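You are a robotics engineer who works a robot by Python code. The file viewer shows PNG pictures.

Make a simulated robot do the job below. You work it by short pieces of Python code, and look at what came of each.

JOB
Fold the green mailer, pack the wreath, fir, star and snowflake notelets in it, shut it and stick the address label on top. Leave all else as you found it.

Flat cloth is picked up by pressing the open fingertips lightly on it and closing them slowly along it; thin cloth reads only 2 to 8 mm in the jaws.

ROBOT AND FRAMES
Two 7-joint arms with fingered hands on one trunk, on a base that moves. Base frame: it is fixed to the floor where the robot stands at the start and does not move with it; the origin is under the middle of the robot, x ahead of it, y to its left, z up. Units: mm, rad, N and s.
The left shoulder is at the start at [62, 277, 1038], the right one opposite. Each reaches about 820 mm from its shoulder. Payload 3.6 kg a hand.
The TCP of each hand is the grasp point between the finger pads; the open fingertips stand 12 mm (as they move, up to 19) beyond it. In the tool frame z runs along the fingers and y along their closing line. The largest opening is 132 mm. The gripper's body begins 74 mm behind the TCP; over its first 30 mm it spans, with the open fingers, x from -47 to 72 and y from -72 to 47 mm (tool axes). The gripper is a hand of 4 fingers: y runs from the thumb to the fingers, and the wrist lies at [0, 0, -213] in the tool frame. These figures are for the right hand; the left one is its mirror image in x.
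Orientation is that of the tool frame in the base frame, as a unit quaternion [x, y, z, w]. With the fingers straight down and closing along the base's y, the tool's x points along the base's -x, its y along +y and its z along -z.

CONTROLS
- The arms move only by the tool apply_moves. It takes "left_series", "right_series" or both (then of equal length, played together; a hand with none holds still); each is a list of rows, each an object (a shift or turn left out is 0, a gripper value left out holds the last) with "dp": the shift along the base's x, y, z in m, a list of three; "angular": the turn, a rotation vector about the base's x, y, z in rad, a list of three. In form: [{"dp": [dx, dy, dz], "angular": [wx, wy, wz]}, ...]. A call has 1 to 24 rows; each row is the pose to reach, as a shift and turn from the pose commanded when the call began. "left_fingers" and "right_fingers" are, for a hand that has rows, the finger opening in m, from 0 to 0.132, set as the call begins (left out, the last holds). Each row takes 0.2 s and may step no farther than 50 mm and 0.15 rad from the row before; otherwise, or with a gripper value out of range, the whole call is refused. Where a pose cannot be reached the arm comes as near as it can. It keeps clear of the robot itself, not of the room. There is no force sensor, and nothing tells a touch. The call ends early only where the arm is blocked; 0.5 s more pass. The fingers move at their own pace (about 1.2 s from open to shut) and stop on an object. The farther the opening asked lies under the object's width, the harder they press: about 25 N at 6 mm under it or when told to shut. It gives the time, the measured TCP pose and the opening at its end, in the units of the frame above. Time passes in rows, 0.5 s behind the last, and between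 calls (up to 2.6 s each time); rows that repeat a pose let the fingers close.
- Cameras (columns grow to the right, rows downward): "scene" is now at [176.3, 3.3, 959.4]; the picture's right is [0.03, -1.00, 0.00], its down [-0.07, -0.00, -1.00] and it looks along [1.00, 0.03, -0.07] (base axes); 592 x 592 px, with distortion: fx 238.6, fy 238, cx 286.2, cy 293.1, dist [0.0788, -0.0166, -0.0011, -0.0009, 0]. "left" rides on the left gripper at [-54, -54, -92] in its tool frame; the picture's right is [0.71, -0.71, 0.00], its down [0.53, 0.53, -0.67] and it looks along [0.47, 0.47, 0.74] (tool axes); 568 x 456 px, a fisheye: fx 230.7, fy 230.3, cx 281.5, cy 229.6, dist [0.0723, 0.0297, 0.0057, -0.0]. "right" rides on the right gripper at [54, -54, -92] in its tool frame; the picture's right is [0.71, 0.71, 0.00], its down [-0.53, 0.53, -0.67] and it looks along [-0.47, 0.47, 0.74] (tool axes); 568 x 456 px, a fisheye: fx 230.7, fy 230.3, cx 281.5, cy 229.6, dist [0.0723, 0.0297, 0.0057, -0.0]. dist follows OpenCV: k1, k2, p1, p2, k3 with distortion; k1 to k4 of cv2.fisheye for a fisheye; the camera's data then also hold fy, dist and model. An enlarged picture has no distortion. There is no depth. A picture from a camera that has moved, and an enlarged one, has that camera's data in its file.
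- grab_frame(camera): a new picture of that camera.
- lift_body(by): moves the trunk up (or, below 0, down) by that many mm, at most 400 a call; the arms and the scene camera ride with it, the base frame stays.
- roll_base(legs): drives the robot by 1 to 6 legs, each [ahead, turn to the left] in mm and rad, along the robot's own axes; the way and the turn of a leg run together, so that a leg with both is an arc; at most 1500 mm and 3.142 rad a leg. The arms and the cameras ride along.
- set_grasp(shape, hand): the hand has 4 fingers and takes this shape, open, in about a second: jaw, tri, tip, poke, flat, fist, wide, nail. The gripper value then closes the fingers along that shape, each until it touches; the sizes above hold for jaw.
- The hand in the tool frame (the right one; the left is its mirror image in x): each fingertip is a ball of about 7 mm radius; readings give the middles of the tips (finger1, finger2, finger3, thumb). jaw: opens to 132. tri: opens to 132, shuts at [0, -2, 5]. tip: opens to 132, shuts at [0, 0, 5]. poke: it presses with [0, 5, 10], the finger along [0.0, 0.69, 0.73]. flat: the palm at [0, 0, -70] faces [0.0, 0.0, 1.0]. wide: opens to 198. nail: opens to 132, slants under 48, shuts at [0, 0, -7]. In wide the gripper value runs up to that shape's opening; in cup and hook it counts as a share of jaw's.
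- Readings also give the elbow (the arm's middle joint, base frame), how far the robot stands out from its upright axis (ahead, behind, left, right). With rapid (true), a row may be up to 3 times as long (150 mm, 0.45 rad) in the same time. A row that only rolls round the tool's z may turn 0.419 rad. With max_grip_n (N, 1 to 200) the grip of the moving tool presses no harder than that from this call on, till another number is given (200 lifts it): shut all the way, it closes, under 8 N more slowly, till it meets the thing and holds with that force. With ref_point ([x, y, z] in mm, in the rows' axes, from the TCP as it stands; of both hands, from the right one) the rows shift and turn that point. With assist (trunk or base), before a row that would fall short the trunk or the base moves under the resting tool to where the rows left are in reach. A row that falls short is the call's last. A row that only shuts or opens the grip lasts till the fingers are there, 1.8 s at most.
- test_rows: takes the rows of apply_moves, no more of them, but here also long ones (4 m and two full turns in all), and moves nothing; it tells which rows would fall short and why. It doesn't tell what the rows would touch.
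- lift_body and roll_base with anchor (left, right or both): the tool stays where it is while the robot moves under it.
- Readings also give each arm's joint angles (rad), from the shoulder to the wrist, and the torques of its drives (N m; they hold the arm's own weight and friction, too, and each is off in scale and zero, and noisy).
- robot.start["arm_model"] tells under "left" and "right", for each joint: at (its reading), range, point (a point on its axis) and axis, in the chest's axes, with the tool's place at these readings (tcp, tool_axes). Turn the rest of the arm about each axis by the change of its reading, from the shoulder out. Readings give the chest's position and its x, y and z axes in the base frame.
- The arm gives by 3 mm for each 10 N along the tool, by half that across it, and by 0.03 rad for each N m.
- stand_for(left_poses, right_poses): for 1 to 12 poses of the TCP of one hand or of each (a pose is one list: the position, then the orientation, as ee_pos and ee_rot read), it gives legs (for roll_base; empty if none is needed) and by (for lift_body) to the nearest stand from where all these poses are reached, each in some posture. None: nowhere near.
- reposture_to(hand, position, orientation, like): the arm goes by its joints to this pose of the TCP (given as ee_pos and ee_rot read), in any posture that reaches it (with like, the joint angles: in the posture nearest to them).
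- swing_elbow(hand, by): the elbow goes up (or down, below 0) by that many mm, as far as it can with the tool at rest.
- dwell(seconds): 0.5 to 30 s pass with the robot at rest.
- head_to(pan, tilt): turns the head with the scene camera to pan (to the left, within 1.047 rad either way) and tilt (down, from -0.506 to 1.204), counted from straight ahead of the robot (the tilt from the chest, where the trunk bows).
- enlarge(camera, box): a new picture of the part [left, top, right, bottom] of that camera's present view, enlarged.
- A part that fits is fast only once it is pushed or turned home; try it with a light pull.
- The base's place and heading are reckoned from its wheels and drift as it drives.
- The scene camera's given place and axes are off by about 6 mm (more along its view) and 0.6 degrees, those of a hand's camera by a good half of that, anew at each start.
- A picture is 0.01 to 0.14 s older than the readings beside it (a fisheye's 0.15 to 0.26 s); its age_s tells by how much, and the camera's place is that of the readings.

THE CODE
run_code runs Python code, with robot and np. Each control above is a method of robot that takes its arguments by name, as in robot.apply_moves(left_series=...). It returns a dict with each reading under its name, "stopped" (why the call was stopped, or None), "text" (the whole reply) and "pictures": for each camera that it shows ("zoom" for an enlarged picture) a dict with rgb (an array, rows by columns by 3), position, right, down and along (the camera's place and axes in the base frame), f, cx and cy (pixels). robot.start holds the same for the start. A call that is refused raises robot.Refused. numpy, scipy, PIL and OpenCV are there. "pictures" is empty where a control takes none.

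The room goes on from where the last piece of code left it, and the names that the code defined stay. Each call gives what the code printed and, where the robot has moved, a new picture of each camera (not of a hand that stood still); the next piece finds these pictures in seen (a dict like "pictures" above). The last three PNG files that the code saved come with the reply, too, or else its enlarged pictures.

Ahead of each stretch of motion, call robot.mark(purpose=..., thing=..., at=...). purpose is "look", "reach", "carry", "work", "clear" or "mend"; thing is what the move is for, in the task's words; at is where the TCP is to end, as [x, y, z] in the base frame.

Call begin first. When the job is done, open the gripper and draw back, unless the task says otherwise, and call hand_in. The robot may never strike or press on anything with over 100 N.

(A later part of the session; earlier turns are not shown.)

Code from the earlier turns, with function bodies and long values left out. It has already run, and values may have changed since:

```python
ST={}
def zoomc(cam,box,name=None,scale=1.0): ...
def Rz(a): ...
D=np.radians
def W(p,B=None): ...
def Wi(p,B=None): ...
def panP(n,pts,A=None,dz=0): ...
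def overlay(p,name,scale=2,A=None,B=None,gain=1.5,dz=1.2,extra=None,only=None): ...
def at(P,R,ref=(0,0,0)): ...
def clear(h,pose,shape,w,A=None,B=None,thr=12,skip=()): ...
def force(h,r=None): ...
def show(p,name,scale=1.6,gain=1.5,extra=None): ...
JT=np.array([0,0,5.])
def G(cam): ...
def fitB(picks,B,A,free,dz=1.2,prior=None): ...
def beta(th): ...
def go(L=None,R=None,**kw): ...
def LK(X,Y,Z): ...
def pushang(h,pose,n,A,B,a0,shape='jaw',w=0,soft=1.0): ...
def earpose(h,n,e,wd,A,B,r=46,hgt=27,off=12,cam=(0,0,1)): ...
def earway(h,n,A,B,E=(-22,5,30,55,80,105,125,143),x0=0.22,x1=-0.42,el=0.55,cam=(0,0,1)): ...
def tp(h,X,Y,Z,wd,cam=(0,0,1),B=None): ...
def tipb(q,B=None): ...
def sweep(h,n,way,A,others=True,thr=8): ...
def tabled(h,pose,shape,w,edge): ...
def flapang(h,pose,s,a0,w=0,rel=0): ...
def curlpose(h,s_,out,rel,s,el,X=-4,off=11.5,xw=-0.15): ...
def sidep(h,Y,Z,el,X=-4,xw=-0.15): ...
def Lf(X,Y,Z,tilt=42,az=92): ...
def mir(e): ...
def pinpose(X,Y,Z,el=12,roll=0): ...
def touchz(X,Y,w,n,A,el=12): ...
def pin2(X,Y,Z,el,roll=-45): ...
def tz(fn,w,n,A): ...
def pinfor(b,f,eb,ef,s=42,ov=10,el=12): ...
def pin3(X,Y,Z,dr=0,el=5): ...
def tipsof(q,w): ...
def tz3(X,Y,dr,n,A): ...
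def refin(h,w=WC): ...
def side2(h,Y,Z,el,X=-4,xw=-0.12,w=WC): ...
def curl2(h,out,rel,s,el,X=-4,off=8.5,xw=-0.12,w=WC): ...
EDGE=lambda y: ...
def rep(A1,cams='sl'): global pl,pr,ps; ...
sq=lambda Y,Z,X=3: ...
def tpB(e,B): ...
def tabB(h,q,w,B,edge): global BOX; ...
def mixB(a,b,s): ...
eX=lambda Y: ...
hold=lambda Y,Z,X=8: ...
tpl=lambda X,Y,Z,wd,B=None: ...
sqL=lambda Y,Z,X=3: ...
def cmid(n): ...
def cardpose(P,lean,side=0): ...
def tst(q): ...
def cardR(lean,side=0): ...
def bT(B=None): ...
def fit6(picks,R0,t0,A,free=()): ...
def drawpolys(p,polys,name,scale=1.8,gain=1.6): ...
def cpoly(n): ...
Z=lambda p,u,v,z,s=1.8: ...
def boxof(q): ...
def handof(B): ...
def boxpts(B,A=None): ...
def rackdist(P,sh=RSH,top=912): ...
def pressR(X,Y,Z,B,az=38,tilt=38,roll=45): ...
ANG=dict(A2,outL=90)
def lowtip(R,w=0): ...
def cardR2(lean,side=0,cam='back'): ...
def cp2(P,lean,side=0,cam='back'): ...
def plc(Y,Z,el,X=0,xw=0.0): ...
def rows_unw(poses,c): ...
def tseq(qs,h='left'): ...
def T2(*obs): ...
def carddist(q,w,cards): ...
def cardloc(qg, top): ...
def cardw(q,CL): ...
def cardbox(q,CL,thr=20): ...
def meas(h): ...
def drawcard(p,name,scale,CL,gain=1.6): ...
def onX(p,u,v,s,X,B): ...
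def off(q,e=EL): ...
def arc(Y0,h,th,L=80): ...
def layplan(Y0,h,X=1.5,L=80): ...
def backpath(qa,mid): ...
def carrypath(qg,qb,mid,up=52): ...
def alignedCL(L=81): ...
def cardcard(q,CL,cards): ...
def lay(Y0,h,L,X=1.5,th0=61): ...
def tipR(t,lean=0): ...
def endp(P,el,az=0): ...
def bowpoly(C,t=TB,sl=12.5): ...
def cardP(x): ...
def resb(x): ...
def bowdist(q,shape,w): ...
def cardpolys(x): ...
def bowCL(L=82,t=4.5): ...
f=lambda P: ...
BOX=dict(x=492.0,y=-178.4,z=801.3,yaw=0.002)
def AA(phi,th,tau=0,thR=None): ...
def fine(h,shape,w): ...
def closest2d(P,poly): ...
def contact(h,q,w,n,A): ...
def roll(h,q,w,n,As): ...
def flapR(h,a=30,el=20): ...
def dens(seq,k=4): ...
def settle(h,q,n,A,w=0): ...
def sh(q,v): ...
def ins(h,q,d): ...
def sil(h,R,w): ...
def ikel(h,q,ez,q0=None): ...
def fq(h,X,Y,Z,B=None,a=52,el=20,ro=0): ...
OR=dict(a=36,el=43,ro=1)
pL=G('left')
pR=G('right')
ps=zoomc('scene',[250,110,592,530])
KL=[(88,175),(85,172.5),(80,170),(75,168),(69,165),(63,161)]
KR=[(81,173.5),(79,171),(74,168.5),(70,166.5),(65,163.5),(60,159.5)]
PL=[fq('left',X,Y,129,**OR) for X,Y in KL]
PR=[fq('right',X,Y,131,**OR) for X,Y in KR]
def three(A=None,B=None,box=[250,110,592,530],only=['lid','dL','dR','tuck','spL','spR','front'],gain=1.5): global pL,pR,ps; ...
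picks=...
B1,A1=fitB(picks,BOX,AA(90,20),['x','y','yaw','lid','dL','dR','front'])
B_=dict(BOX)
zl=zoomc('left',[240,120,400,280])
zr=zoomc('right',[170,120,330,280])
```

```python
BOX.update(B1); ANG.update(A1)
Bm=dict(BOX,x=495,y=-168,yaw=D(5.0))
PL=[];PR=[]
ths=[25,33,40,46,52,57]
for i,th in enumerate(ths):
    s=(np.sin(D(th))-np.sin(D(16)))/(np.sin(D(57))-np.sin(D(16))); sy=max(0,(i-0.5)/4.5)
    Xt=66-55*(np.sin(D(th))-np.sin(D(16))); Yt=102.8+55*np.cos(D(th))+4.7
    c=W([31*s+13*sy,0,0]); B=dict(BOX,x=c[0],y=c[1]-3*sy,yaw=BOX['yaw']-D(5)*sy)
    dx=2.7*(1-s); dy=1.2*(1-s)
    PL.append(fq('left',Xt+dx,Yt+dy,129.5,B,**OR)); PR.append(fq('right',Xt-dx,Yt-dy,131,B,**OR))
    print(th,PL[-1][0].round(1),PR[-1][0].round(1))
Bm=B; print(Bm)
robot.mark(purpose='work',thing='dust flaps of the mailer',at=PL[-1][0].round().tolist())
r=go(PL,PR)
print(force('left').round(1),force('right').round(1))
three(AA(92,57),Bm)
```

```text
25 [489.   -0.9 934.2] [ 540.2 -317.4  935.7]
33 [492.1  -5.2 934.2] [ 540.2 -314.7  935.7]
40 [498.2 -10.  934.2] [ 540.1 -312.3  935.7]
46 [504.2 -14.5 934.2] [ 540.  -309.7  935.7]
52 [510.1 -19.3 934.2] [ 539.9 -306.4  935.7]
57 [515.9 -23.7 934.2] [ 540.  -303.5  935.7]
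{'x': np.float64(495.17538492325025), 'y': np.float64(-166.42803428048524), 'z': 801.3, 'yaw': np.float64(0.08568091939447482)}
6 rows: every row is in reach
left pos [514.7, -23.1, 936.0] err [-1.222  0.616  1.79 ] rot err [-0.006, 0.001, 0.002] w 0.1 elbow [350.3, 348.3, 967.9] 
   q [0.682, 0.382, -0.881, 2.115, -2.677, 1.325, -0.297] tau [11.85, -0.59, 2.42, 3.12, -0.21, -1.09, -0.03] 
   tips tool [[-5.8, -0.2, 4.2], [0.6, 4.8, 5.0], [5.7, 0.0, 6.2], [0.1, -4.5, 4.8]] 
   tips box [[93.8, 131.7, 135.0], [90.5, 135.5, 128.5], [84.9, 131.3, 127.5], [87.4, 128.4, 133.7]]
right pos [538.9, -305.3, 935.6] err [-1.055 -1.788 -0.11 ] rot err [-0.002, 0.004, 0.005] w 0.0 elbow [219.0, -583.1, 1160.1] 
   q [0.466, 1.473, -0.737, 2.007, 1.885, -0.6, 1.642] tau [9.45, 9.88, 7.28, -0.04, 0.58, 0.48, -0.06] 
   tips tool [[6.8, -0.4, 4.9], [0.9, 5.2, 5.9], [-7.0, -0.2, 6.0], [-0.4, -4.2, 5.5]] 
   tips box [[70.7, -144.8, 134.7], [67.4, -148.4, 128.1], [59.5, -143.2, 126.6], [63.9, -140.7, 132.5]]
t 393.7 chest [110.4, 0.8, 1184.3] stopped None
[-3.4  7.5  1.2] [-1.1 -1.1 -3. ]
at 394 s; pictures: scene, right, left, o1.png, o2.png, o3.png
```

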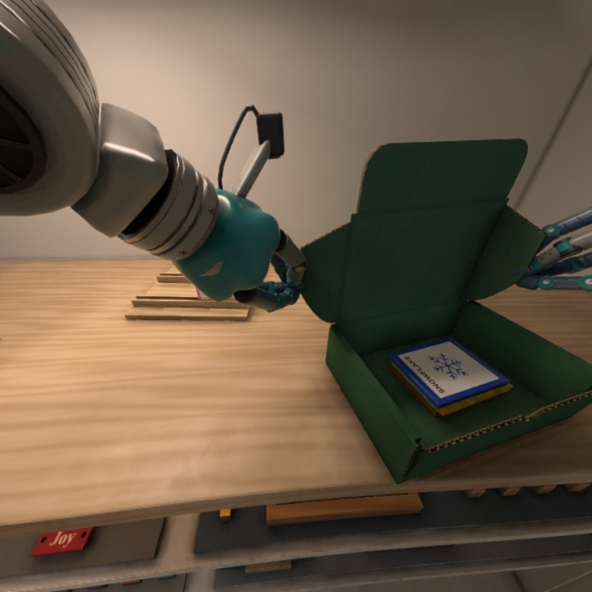

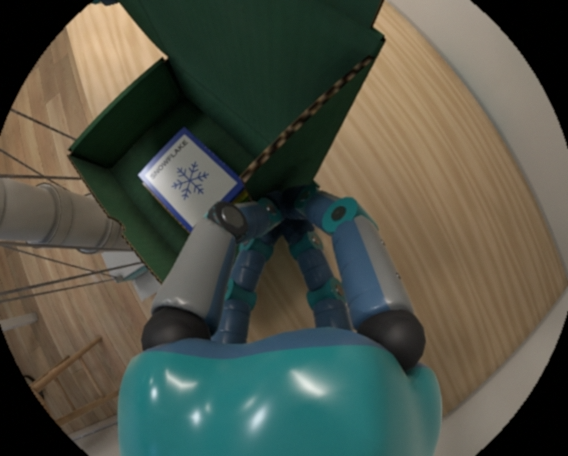

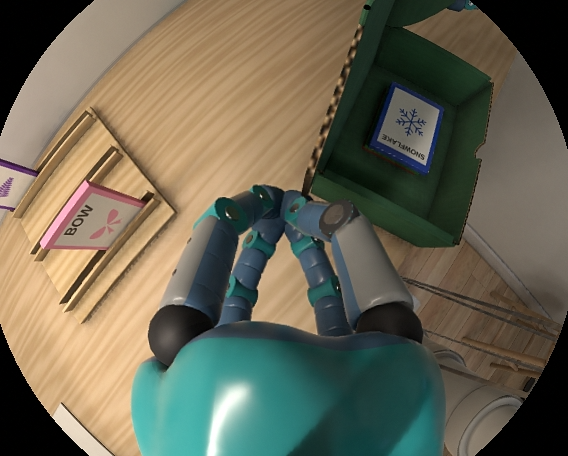

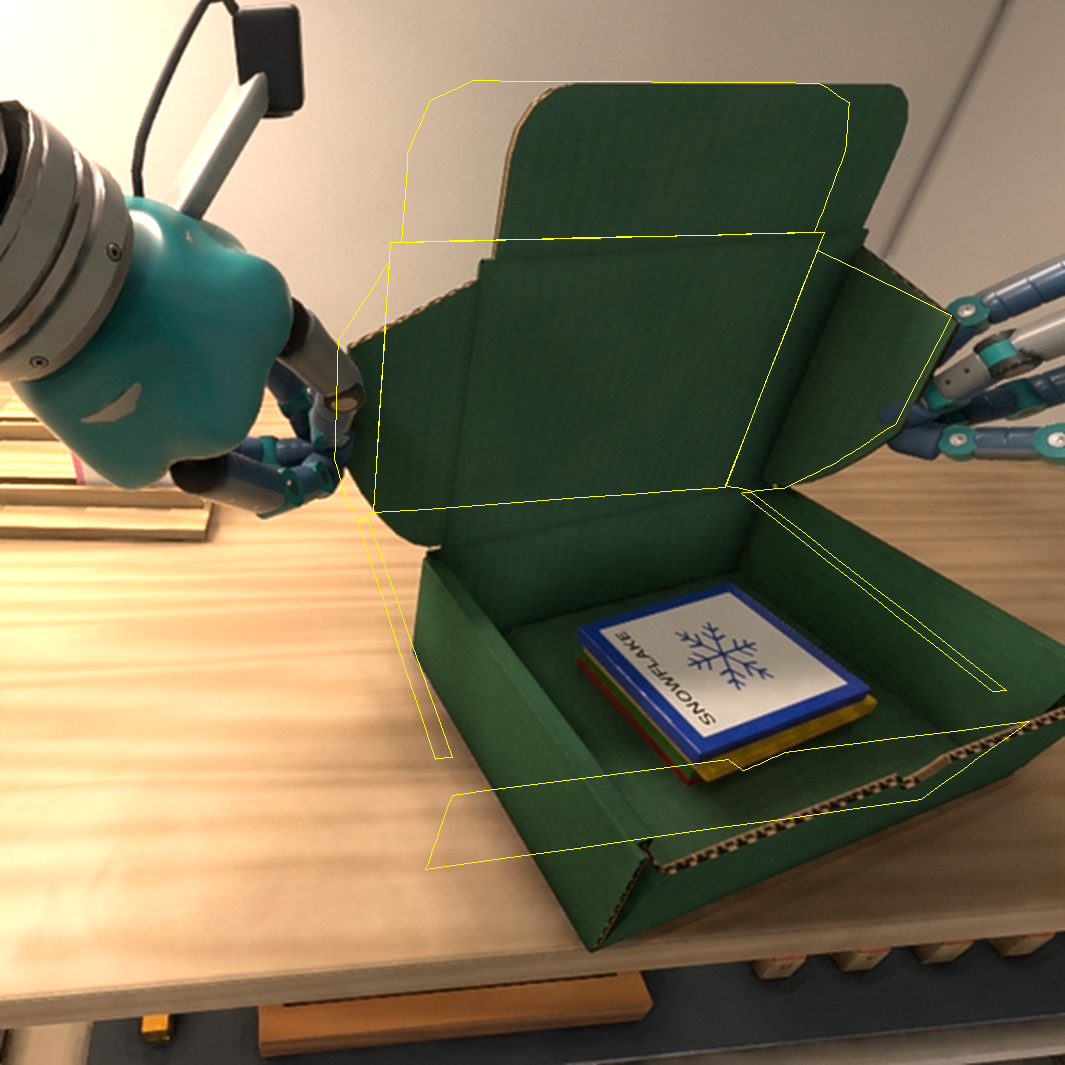

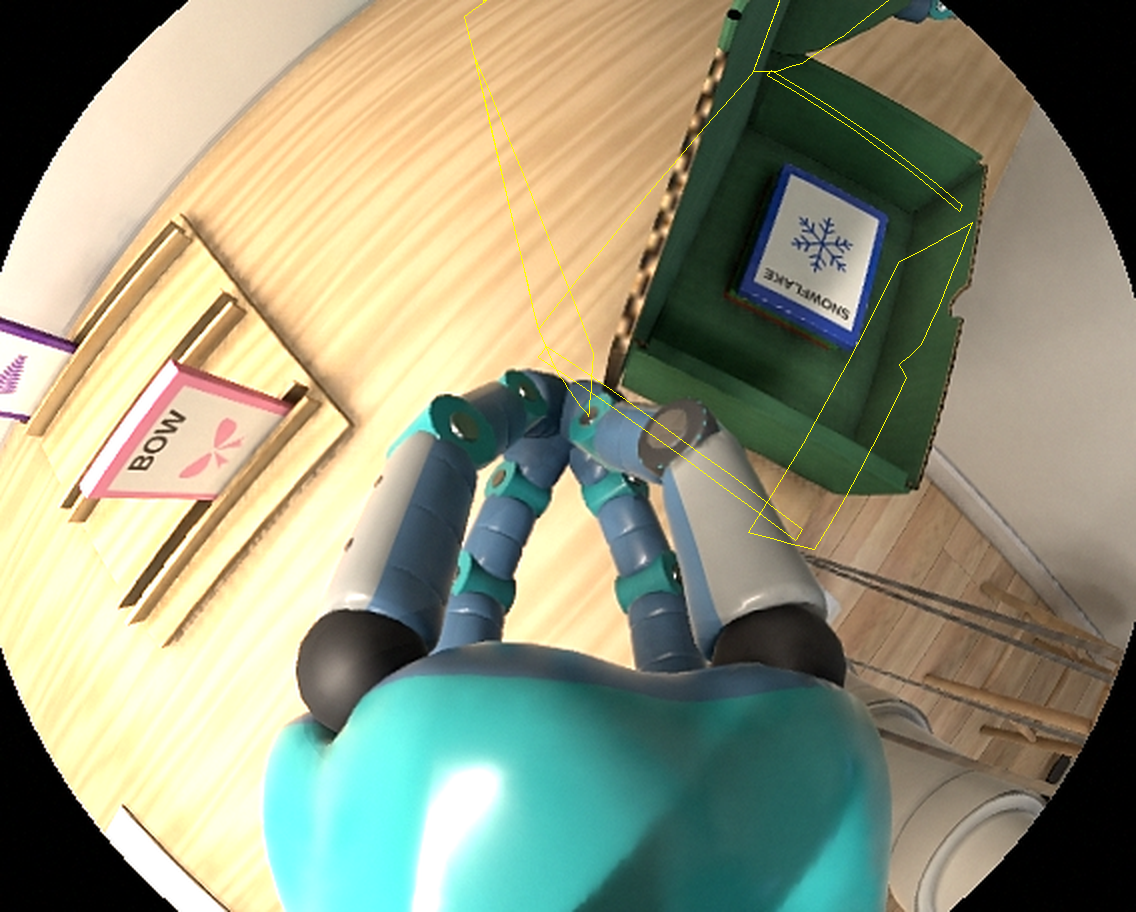

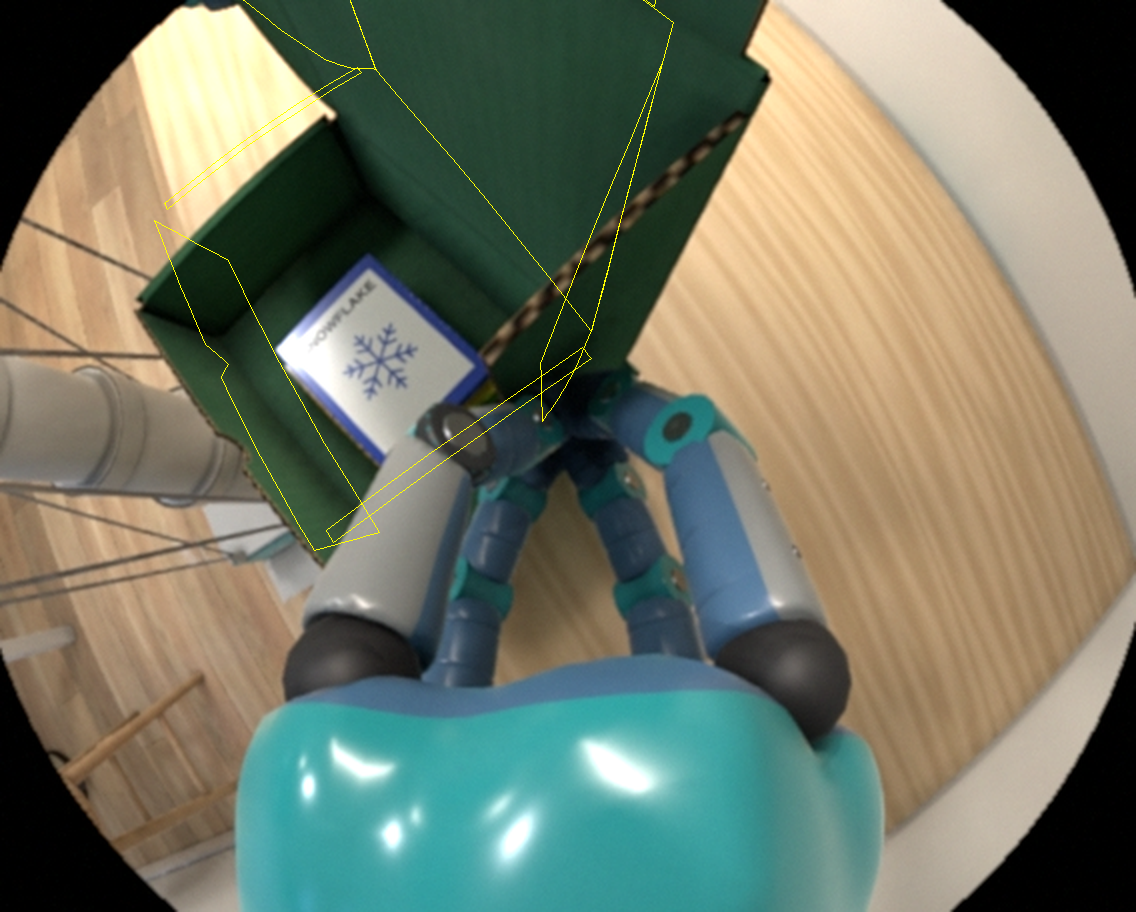

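```python
picks=[(ps,662,870,1.8,'front',(-135.7,110.5),0),(ps,915,779,1.8,'front',(-125,0),0),(ps,479,262,1.8,'lid',(276,102.8),0),(ps,866,230,1.8,'lid',(276,-102.8),0),
 (ps,349,349,1.8,'dL',(249.5,158),0),(ps,960,320,1.8,'dR',(249.5,-158),0),(ps,446,546,1.8,'lid',(137.4,102.8),0),
 (pL,952,305,2,'front',(-125,0),0),(pL,986,168,2,'front',(-135.7,-110.5),0),(pL,920,485,2,'front',(-135.7,110.5),0),(pL,619,336,2,'dL',(249.5,158),0),(pL,722,52,2,'dL',(268,102.8),0),
 (pR,241,446,2,'front',(-125,0),0),(pR,137,310,2,'front',(-135.7,110.5),0),(pR,484,360,2,'dR',(249.5,-158),0),(pR,745,116,2,'dR',(268,-102.8),0),(pR,768,76,2,'lid',(276,-102.8),0),(pR,334,115,2,'lid',(137.4,102.8),0)]
B1,A1=fitB(picks,dict(Bm,yaw=0.28,x=480,y=-190),AA(90,10,0,85),['x','y','yaw','lid','dL','dR','front'])
BOX.update(B1); ANG.update(A1)
for h,n in (('left','dL'),('right','dR')):
    print(h,Wi([meas(h)[0]+meas(h)[1]@JT]).round(1),Wi([ST['cmd_'+h][0]+ST['cmd_'+h][1]@JT]).round(1),panP(n,[[228,158 if h=='left' else -158]]).round(1),contact(h,meas(h),0,n,A1))
print(W([[-72,113,0],[-72,-113,0],[72,113,0],[72,-113,0]]).round(0))
for n,p,s in (('o1',ps,1.8),('o2',pL,2),('o3',pR,2)): overlay(dict(p,rgb=p['rgb'].astype(float)),n,s,gain=1.7,only=['lid','dL','dR','tuck','spL','spR','front'],dz=0)
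```

```text
{'x': 482.5, 'y': -205.5, 'yaw': 0.2614, 'lid': 0.9, 'dL': 5.7, 'dR': 97.8, 'front': 86.0} res mm [1.6 5.  1.2 0.9 1.5 0.5 3.5 4.2 2.8 4.3 3.6 1.6 7.6 3.8 0.3 4.5 4.5 6.9]
left [[ 79.9 164.5 131.3]] [[ 80.9 163.6 129.5]] [[ 73.8 157.7 156. ]] (np.float64(-6.257204997048409), array([212.412, 158.   ,   0.   ]), array([-0.149,  0.989, -0.004]), 3, np.int64(65))
right [[  31.3 -108.5  130.9]] [[  32.8 -107.1  131. ]] [[ 24.7 -95.3 158. ]] (np.float64(-2.9080046783406575), array([ 217.3, -158. ,    0. ]), array([-0.058, -0.998,  0.013]), 3, np.int64(54))
[[ 384. -115.  801.]
 [ 442. -333.  801.]
 [ 523.  -78.  801.]
 [ 581. -296.  801.]]
at 394 s; pictures: o1.png, o2.png, o3.png
```

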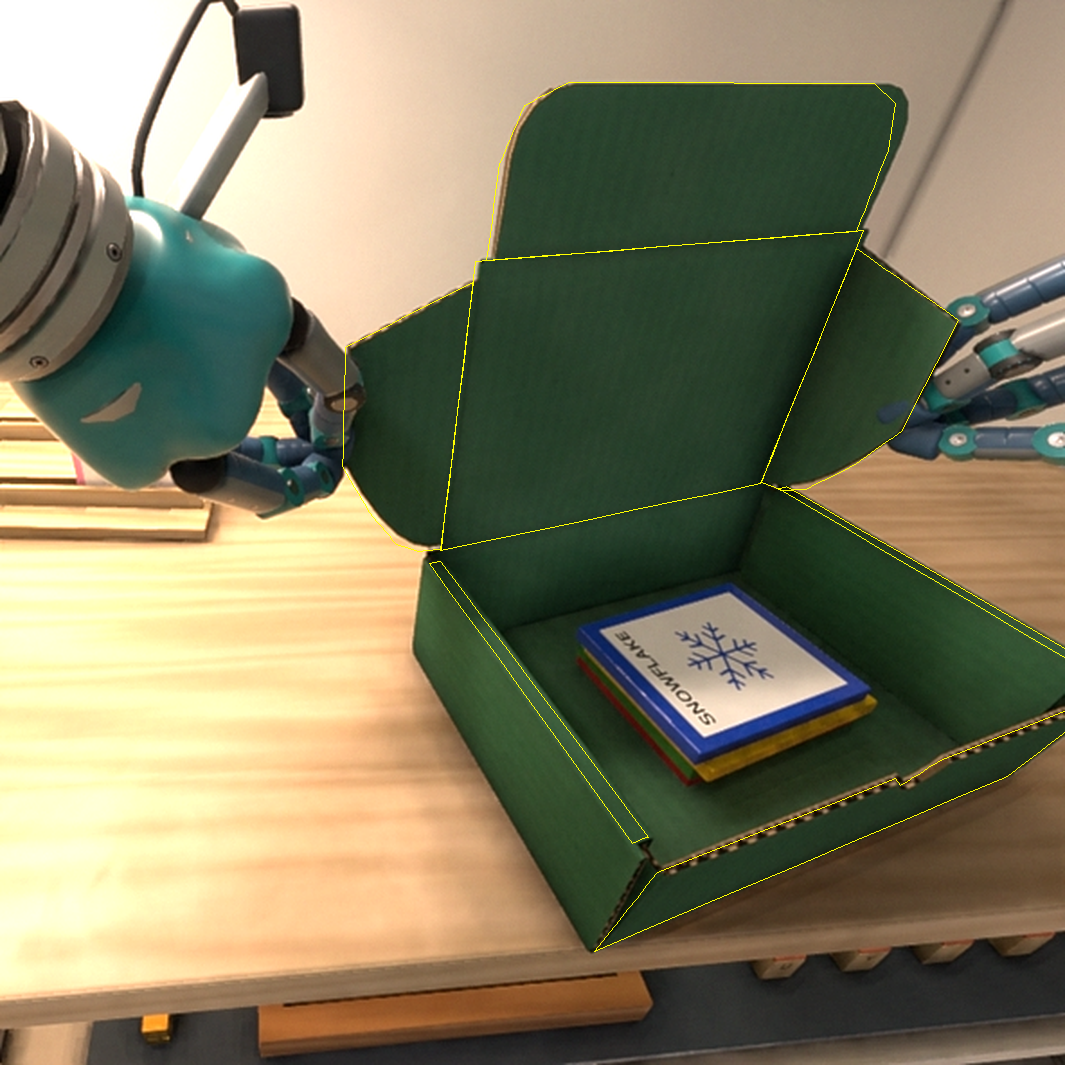

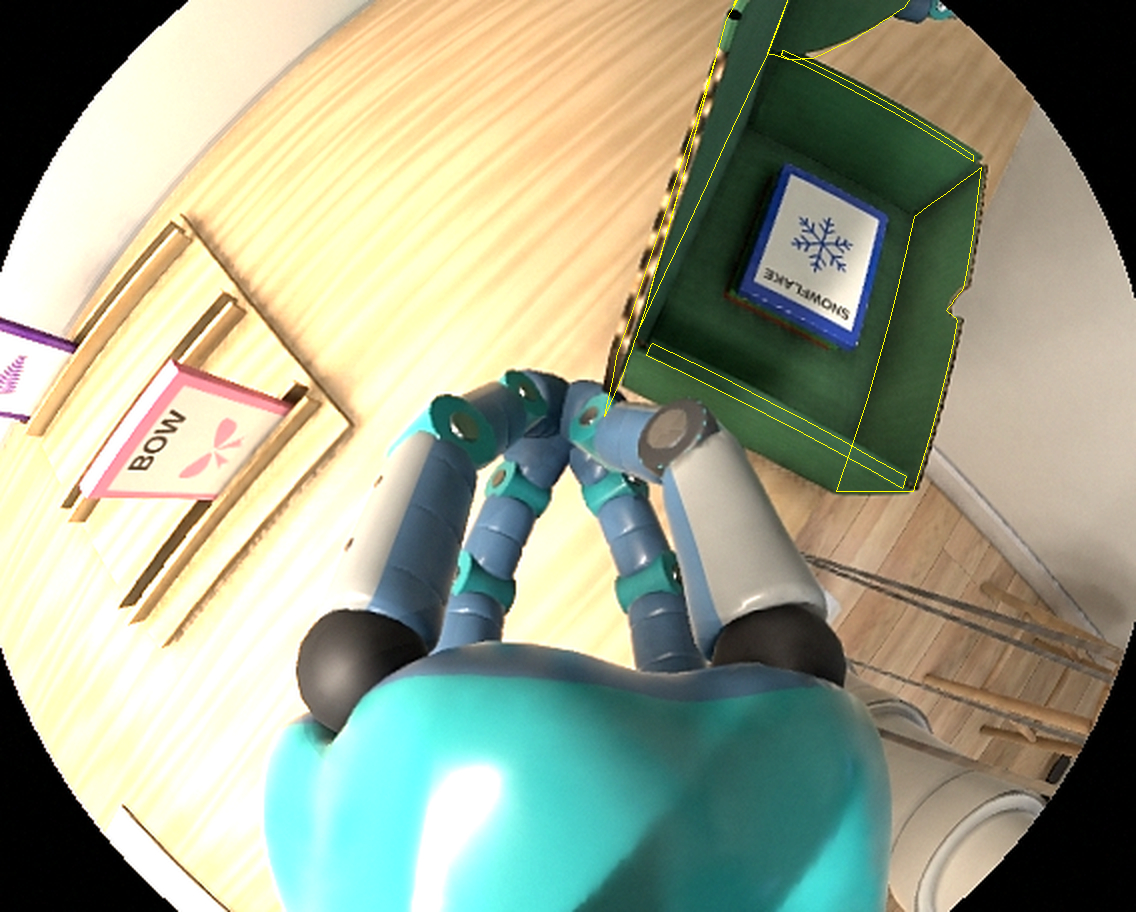

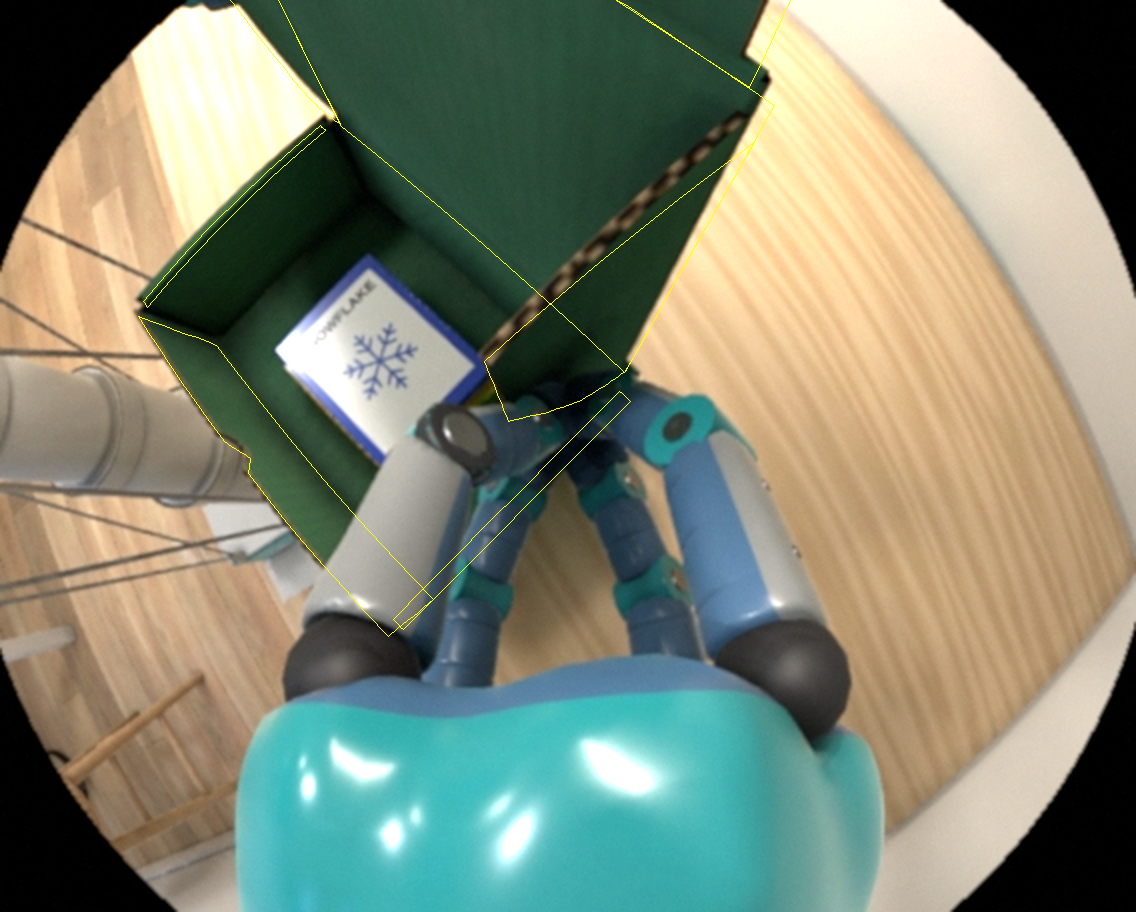

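```python
cR=ST['cmd_right']
PR=[sh(cR,[0.3*k,-6.5*k,0]) for k in (1,2,3,4)]
robot.mark(purpose='mend',thing='right dust flap of the mailer',at=PR[-1][0].round().tolist())
r=go(None,PR)
print(force('left').round(1),force('right').round(1))
three(AA(92,6,0,75))
```

```text
4 rows: every row is in reach
right pos [549.0, -327.8, 935.1] err [ 1.167  0.519 -0.61 ] rot err [0.001, 0.004, 0.004] w 0.0 elbow [217.7, -583.9, 1157.9] 
   q [0.431, 1.471, -0.688, 1.93, 1.988, -0.649, 1.515] tau [9.73, 11.63, 7.97, -0.84, 0.56, 0.34, -0.09] 
   tips tool [[6.8, -0.4, 4.9], [0.9, 5.2, 5.9], [-7.0, -0.2, 6.0], [-0.4, -4.2, 5.5]] 
   tips box [[40.9, -133.6, 134.2], [37.3, -136.9, 127.6], [29.9, -131.1, 126.1], [34.5, -129.0, 132.0]]
t 394.8 chest [110.4, 0.8, 1184.4] stopped None
[-2.6  5.9  1.3] [ 0.8  2.3 -5.8]
at 395 s; pictures: scene, right, o1.png, o2.png, o3.png
```

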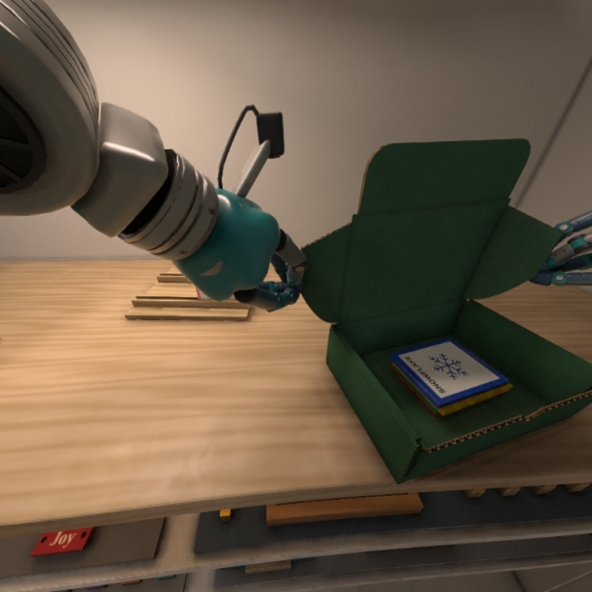

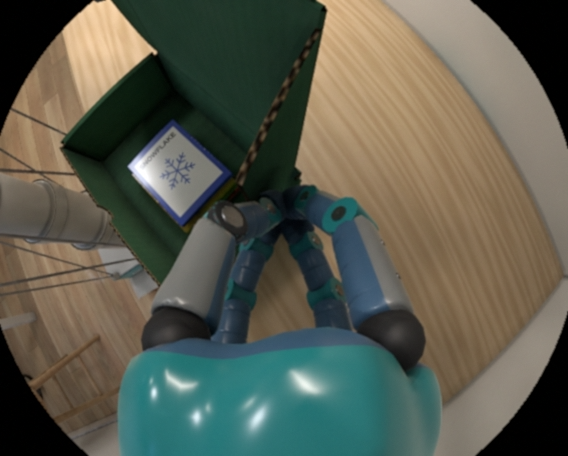

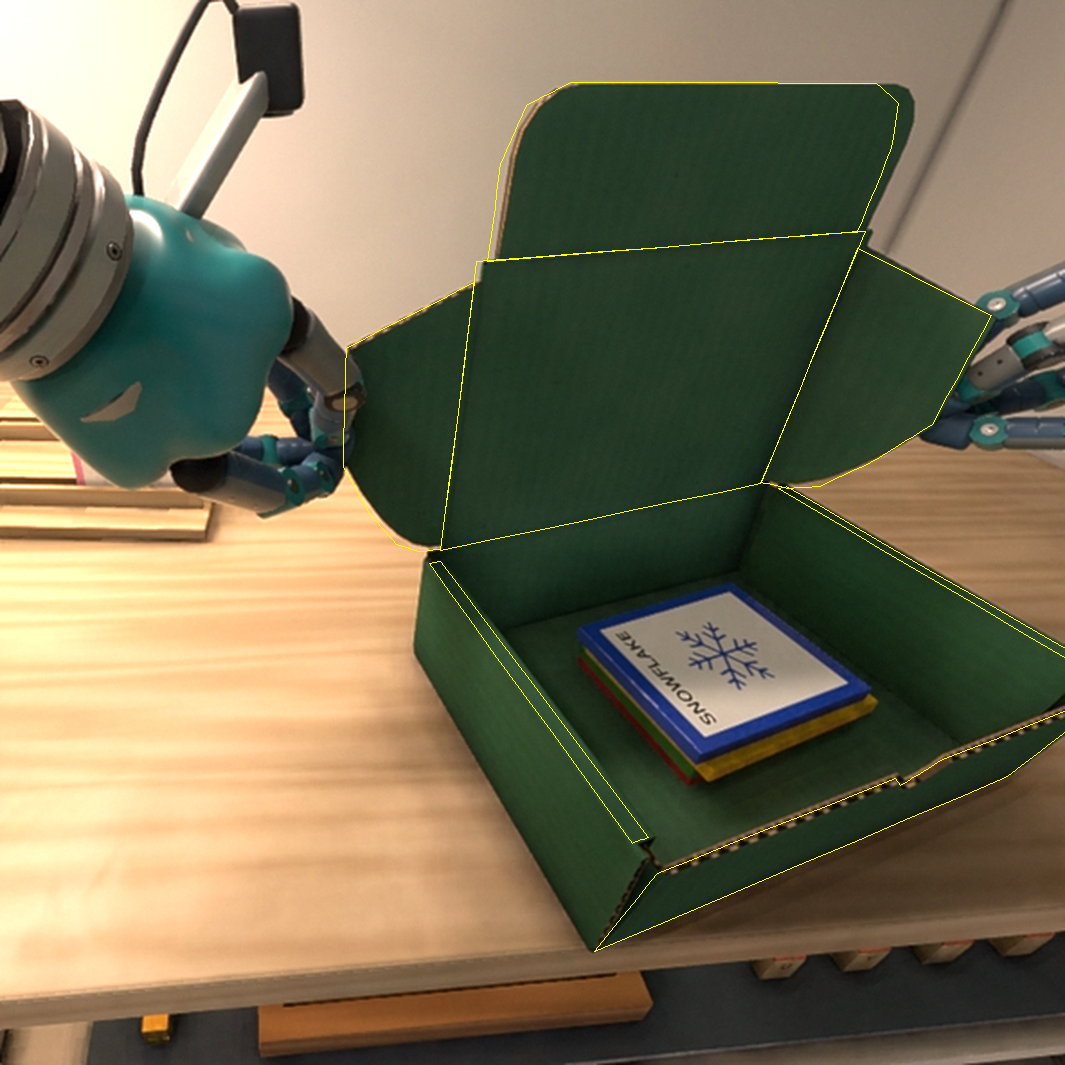

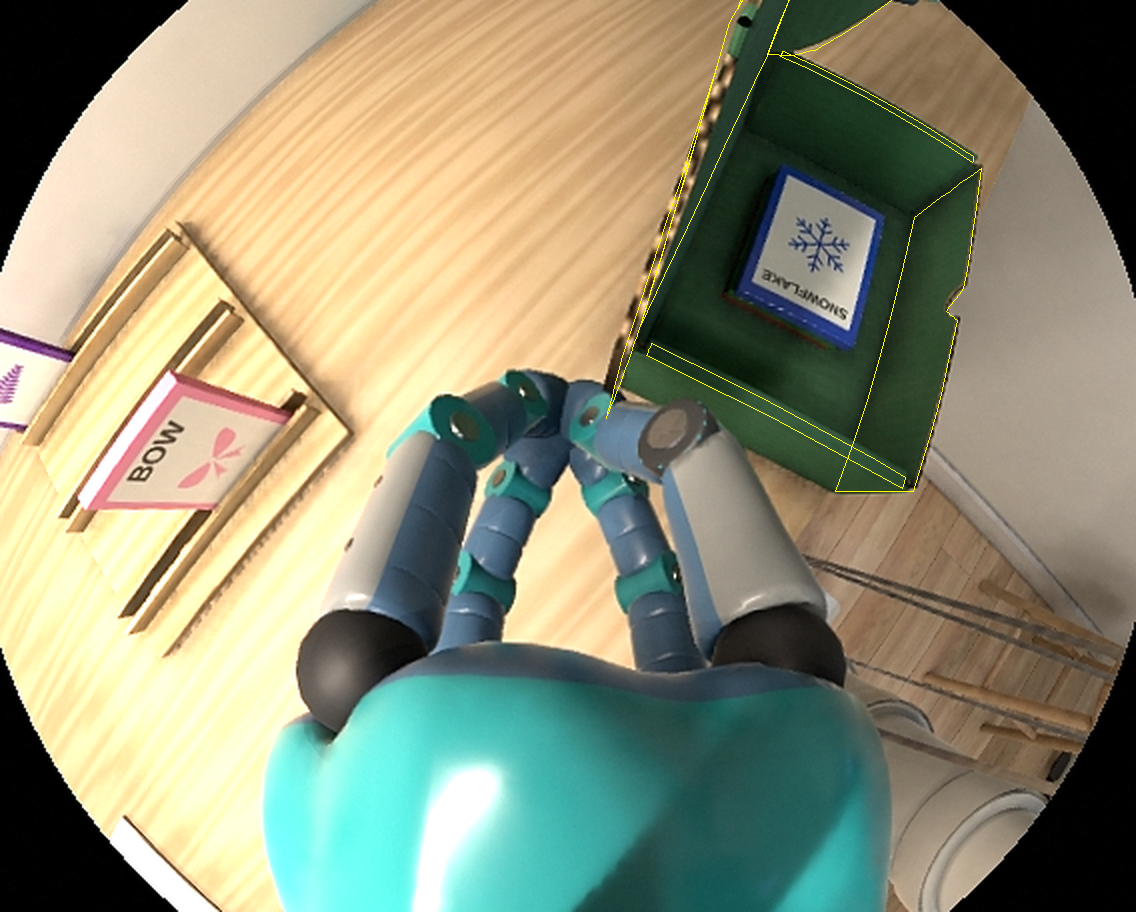

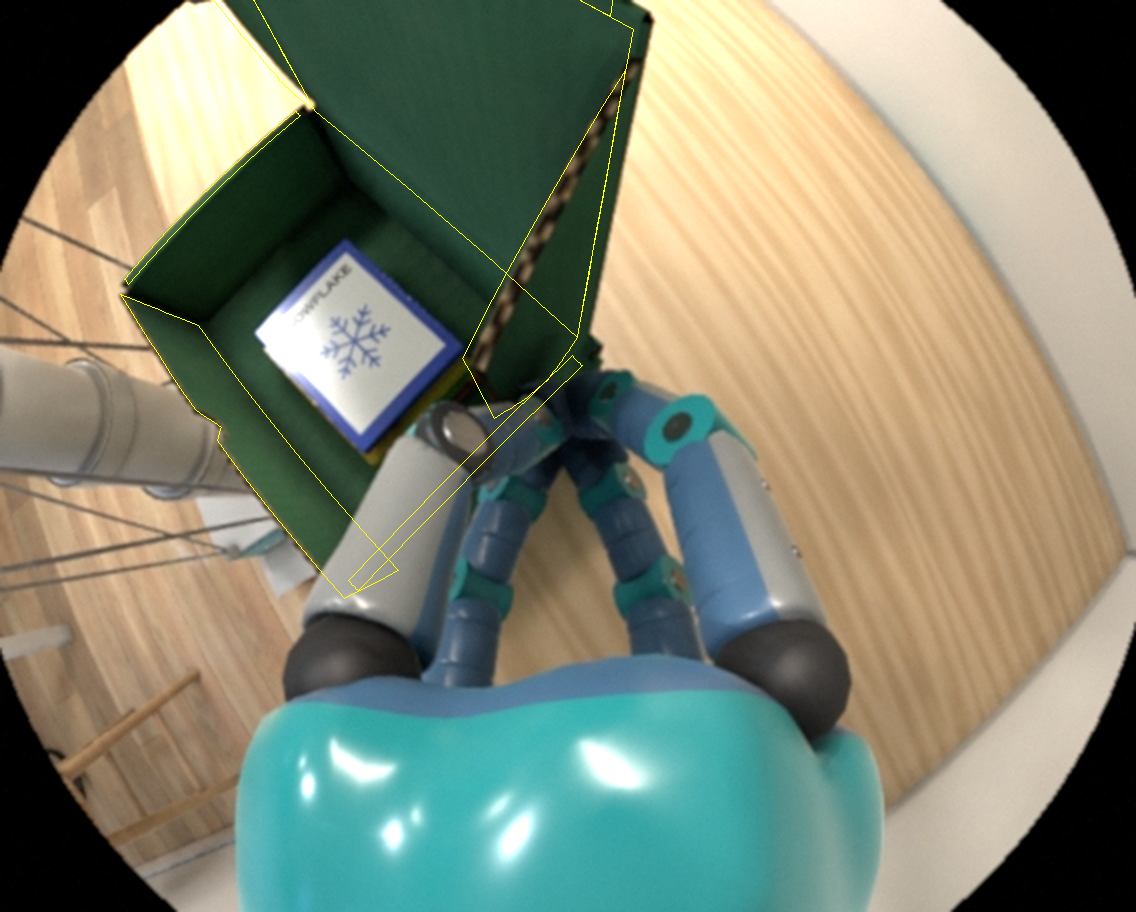

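```python
def fqy(h,X,Y,Z,yaw,B=None):
    q=fq(h,X,Y,Z,B,**OR); P=q[0]+q[1]@JT; return at(P,Rz(D(yaw)-(B or BOX)['yaw'])@q[1],JT)
KR=[(44,134,6.5),(55,133,8.5),(66,130,10.5),(73,126,12),(74,120,13),(74,114.5,13),(74,110.5,13)]
KL=[(83,168,5.5),(88,171,6.5),(93,172.5,7.5),(94,172,8),(94,170.5,8),(94,169,8),(94,167.5,8)]
PL=[fqy('left',X,Y,129.5,y) for X,Y,y in KL]; PR=[fqy('right',X,Y,131,y) for X,Y,y in KR]
for l,r,th in zip(PL,PR,(73,73,73,73,80,88,93)):
    A=AA(92,6,0,th); print(clear('left',l,'jaw',0,A),clear('right',r,'jaw',0,A))
robot.mark(purpose='mend',thing='dust flaps of the mailer',at=PR[-1][0].round().tolist())
r=go(PL,PR)
print(force('left').round(1),force('right').round(1))
three(AA(92,8,0,92))
```

```text
{'dL:f1': 10.6, 'dL:f3': 3.8, 'dL:th': -3.2} {'dR:f3': 8.8, 'dR:th': -3.4}
{'dL:f3': 8.8, 'dL:th': -0.4} {'dR:f3': 11.3, 'dR:th': -5.2}
{'dL:th': 1.4} {'dR:f3': 11.8, 'dR:th': -4.1}
{'dL:th': 0.9} {'lid:th': 10.3, 'dR:f3': 10.2, 'dR:th': -5.3}
{'dL:f3': 11.6, 'dL:th': -0.5} {'lid:f1': 9.1, 'lid:f3': 11.0, 'lid:th': 4.5, 'dR:f1': 9.0, 'dR:f3': 6.5, 'dR:th': -6.3}
{'dL:f3': 10.3, 'dL:th': -2.0} {'lid:f1': 3.6, 'lid:f2': 9.0, 'lid:f3': 6.5, 'lid:th': -0.0, 'dR:f1': 3.6, 'dR:f2': 8.8, 'dR:f3': 2.6, 'dR:th': -7.2}
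{'dL:f3': 9.1, 'dL:th': -3.4} {'lid:f1': -0.3, 'lid:f2': 5.0, 'lid:f3': 3.8, 'lid:th': -2.2, 'dR:f1': -0.3, 'dR:f2': 5.0, 'dR:f3': -0.6, 'dR:th': -8.4}
7 rows: every row is in reach
left pos [527.3, -17.4, 937.5] err [-0.135 -0.679  3.29 ] rot err [-0.002, 0.001, 0.001] w 0.1 elbow [349.2, 352.7, 967.1] 
   q [0.688, 0.379, -0.869, 2.096, -2.698, 1.34, -0.271] tau [11.66, -1.01, 2.22, 3.22, -0.2, -0.92, 0.01] 
   tips tool [[-5.8, -0.2, 4.2], [0.6, 4.8, 5.0], [5.7, 0.0, 6.2], [0.1, -4.5, 4.8]] 
   tips box [[98.2, 166.7, 136.5], [95.1, 170.6, 130.0], [89.3, 166.6, 129.0], [91.7, 163.6, 135.2]]
right pos [581.6, -295.5, 934.4] err [ 0.534  0.943 -1.31 ] rot err [0.002, -0.002, -0.002] w 0.0 elbow [263.9, -564.0, 1126.8] 
   q [0.585, 1.299, -0.723, 1.777, 1.967, -0.826, 1.435] tau [11.36, 10.09, 7.64, 0.17, 0.64, 0.39, 0.01] 
   tips tool [[6.8, -0.4, 4.9], [0.9, 5.2, 5.9], [-7.0, -0.2, 6.0], [-0.4, -4.2, 5.5]] 
   tips box [[80.4, -109.8, 133.6], [77.4, -113.5, 126.9], [69.2, -108.7, 125.4], [73.5, -106.0, 131.3]]
t 396.8 chest [110.5, 0.8, 1184.4] stopped None
[-3.   6.5  1.2] [-0.3 -0.1 -4. ]
at 397 s; pictures: scene, right, left, o1.png, o2.png, o3.png
```

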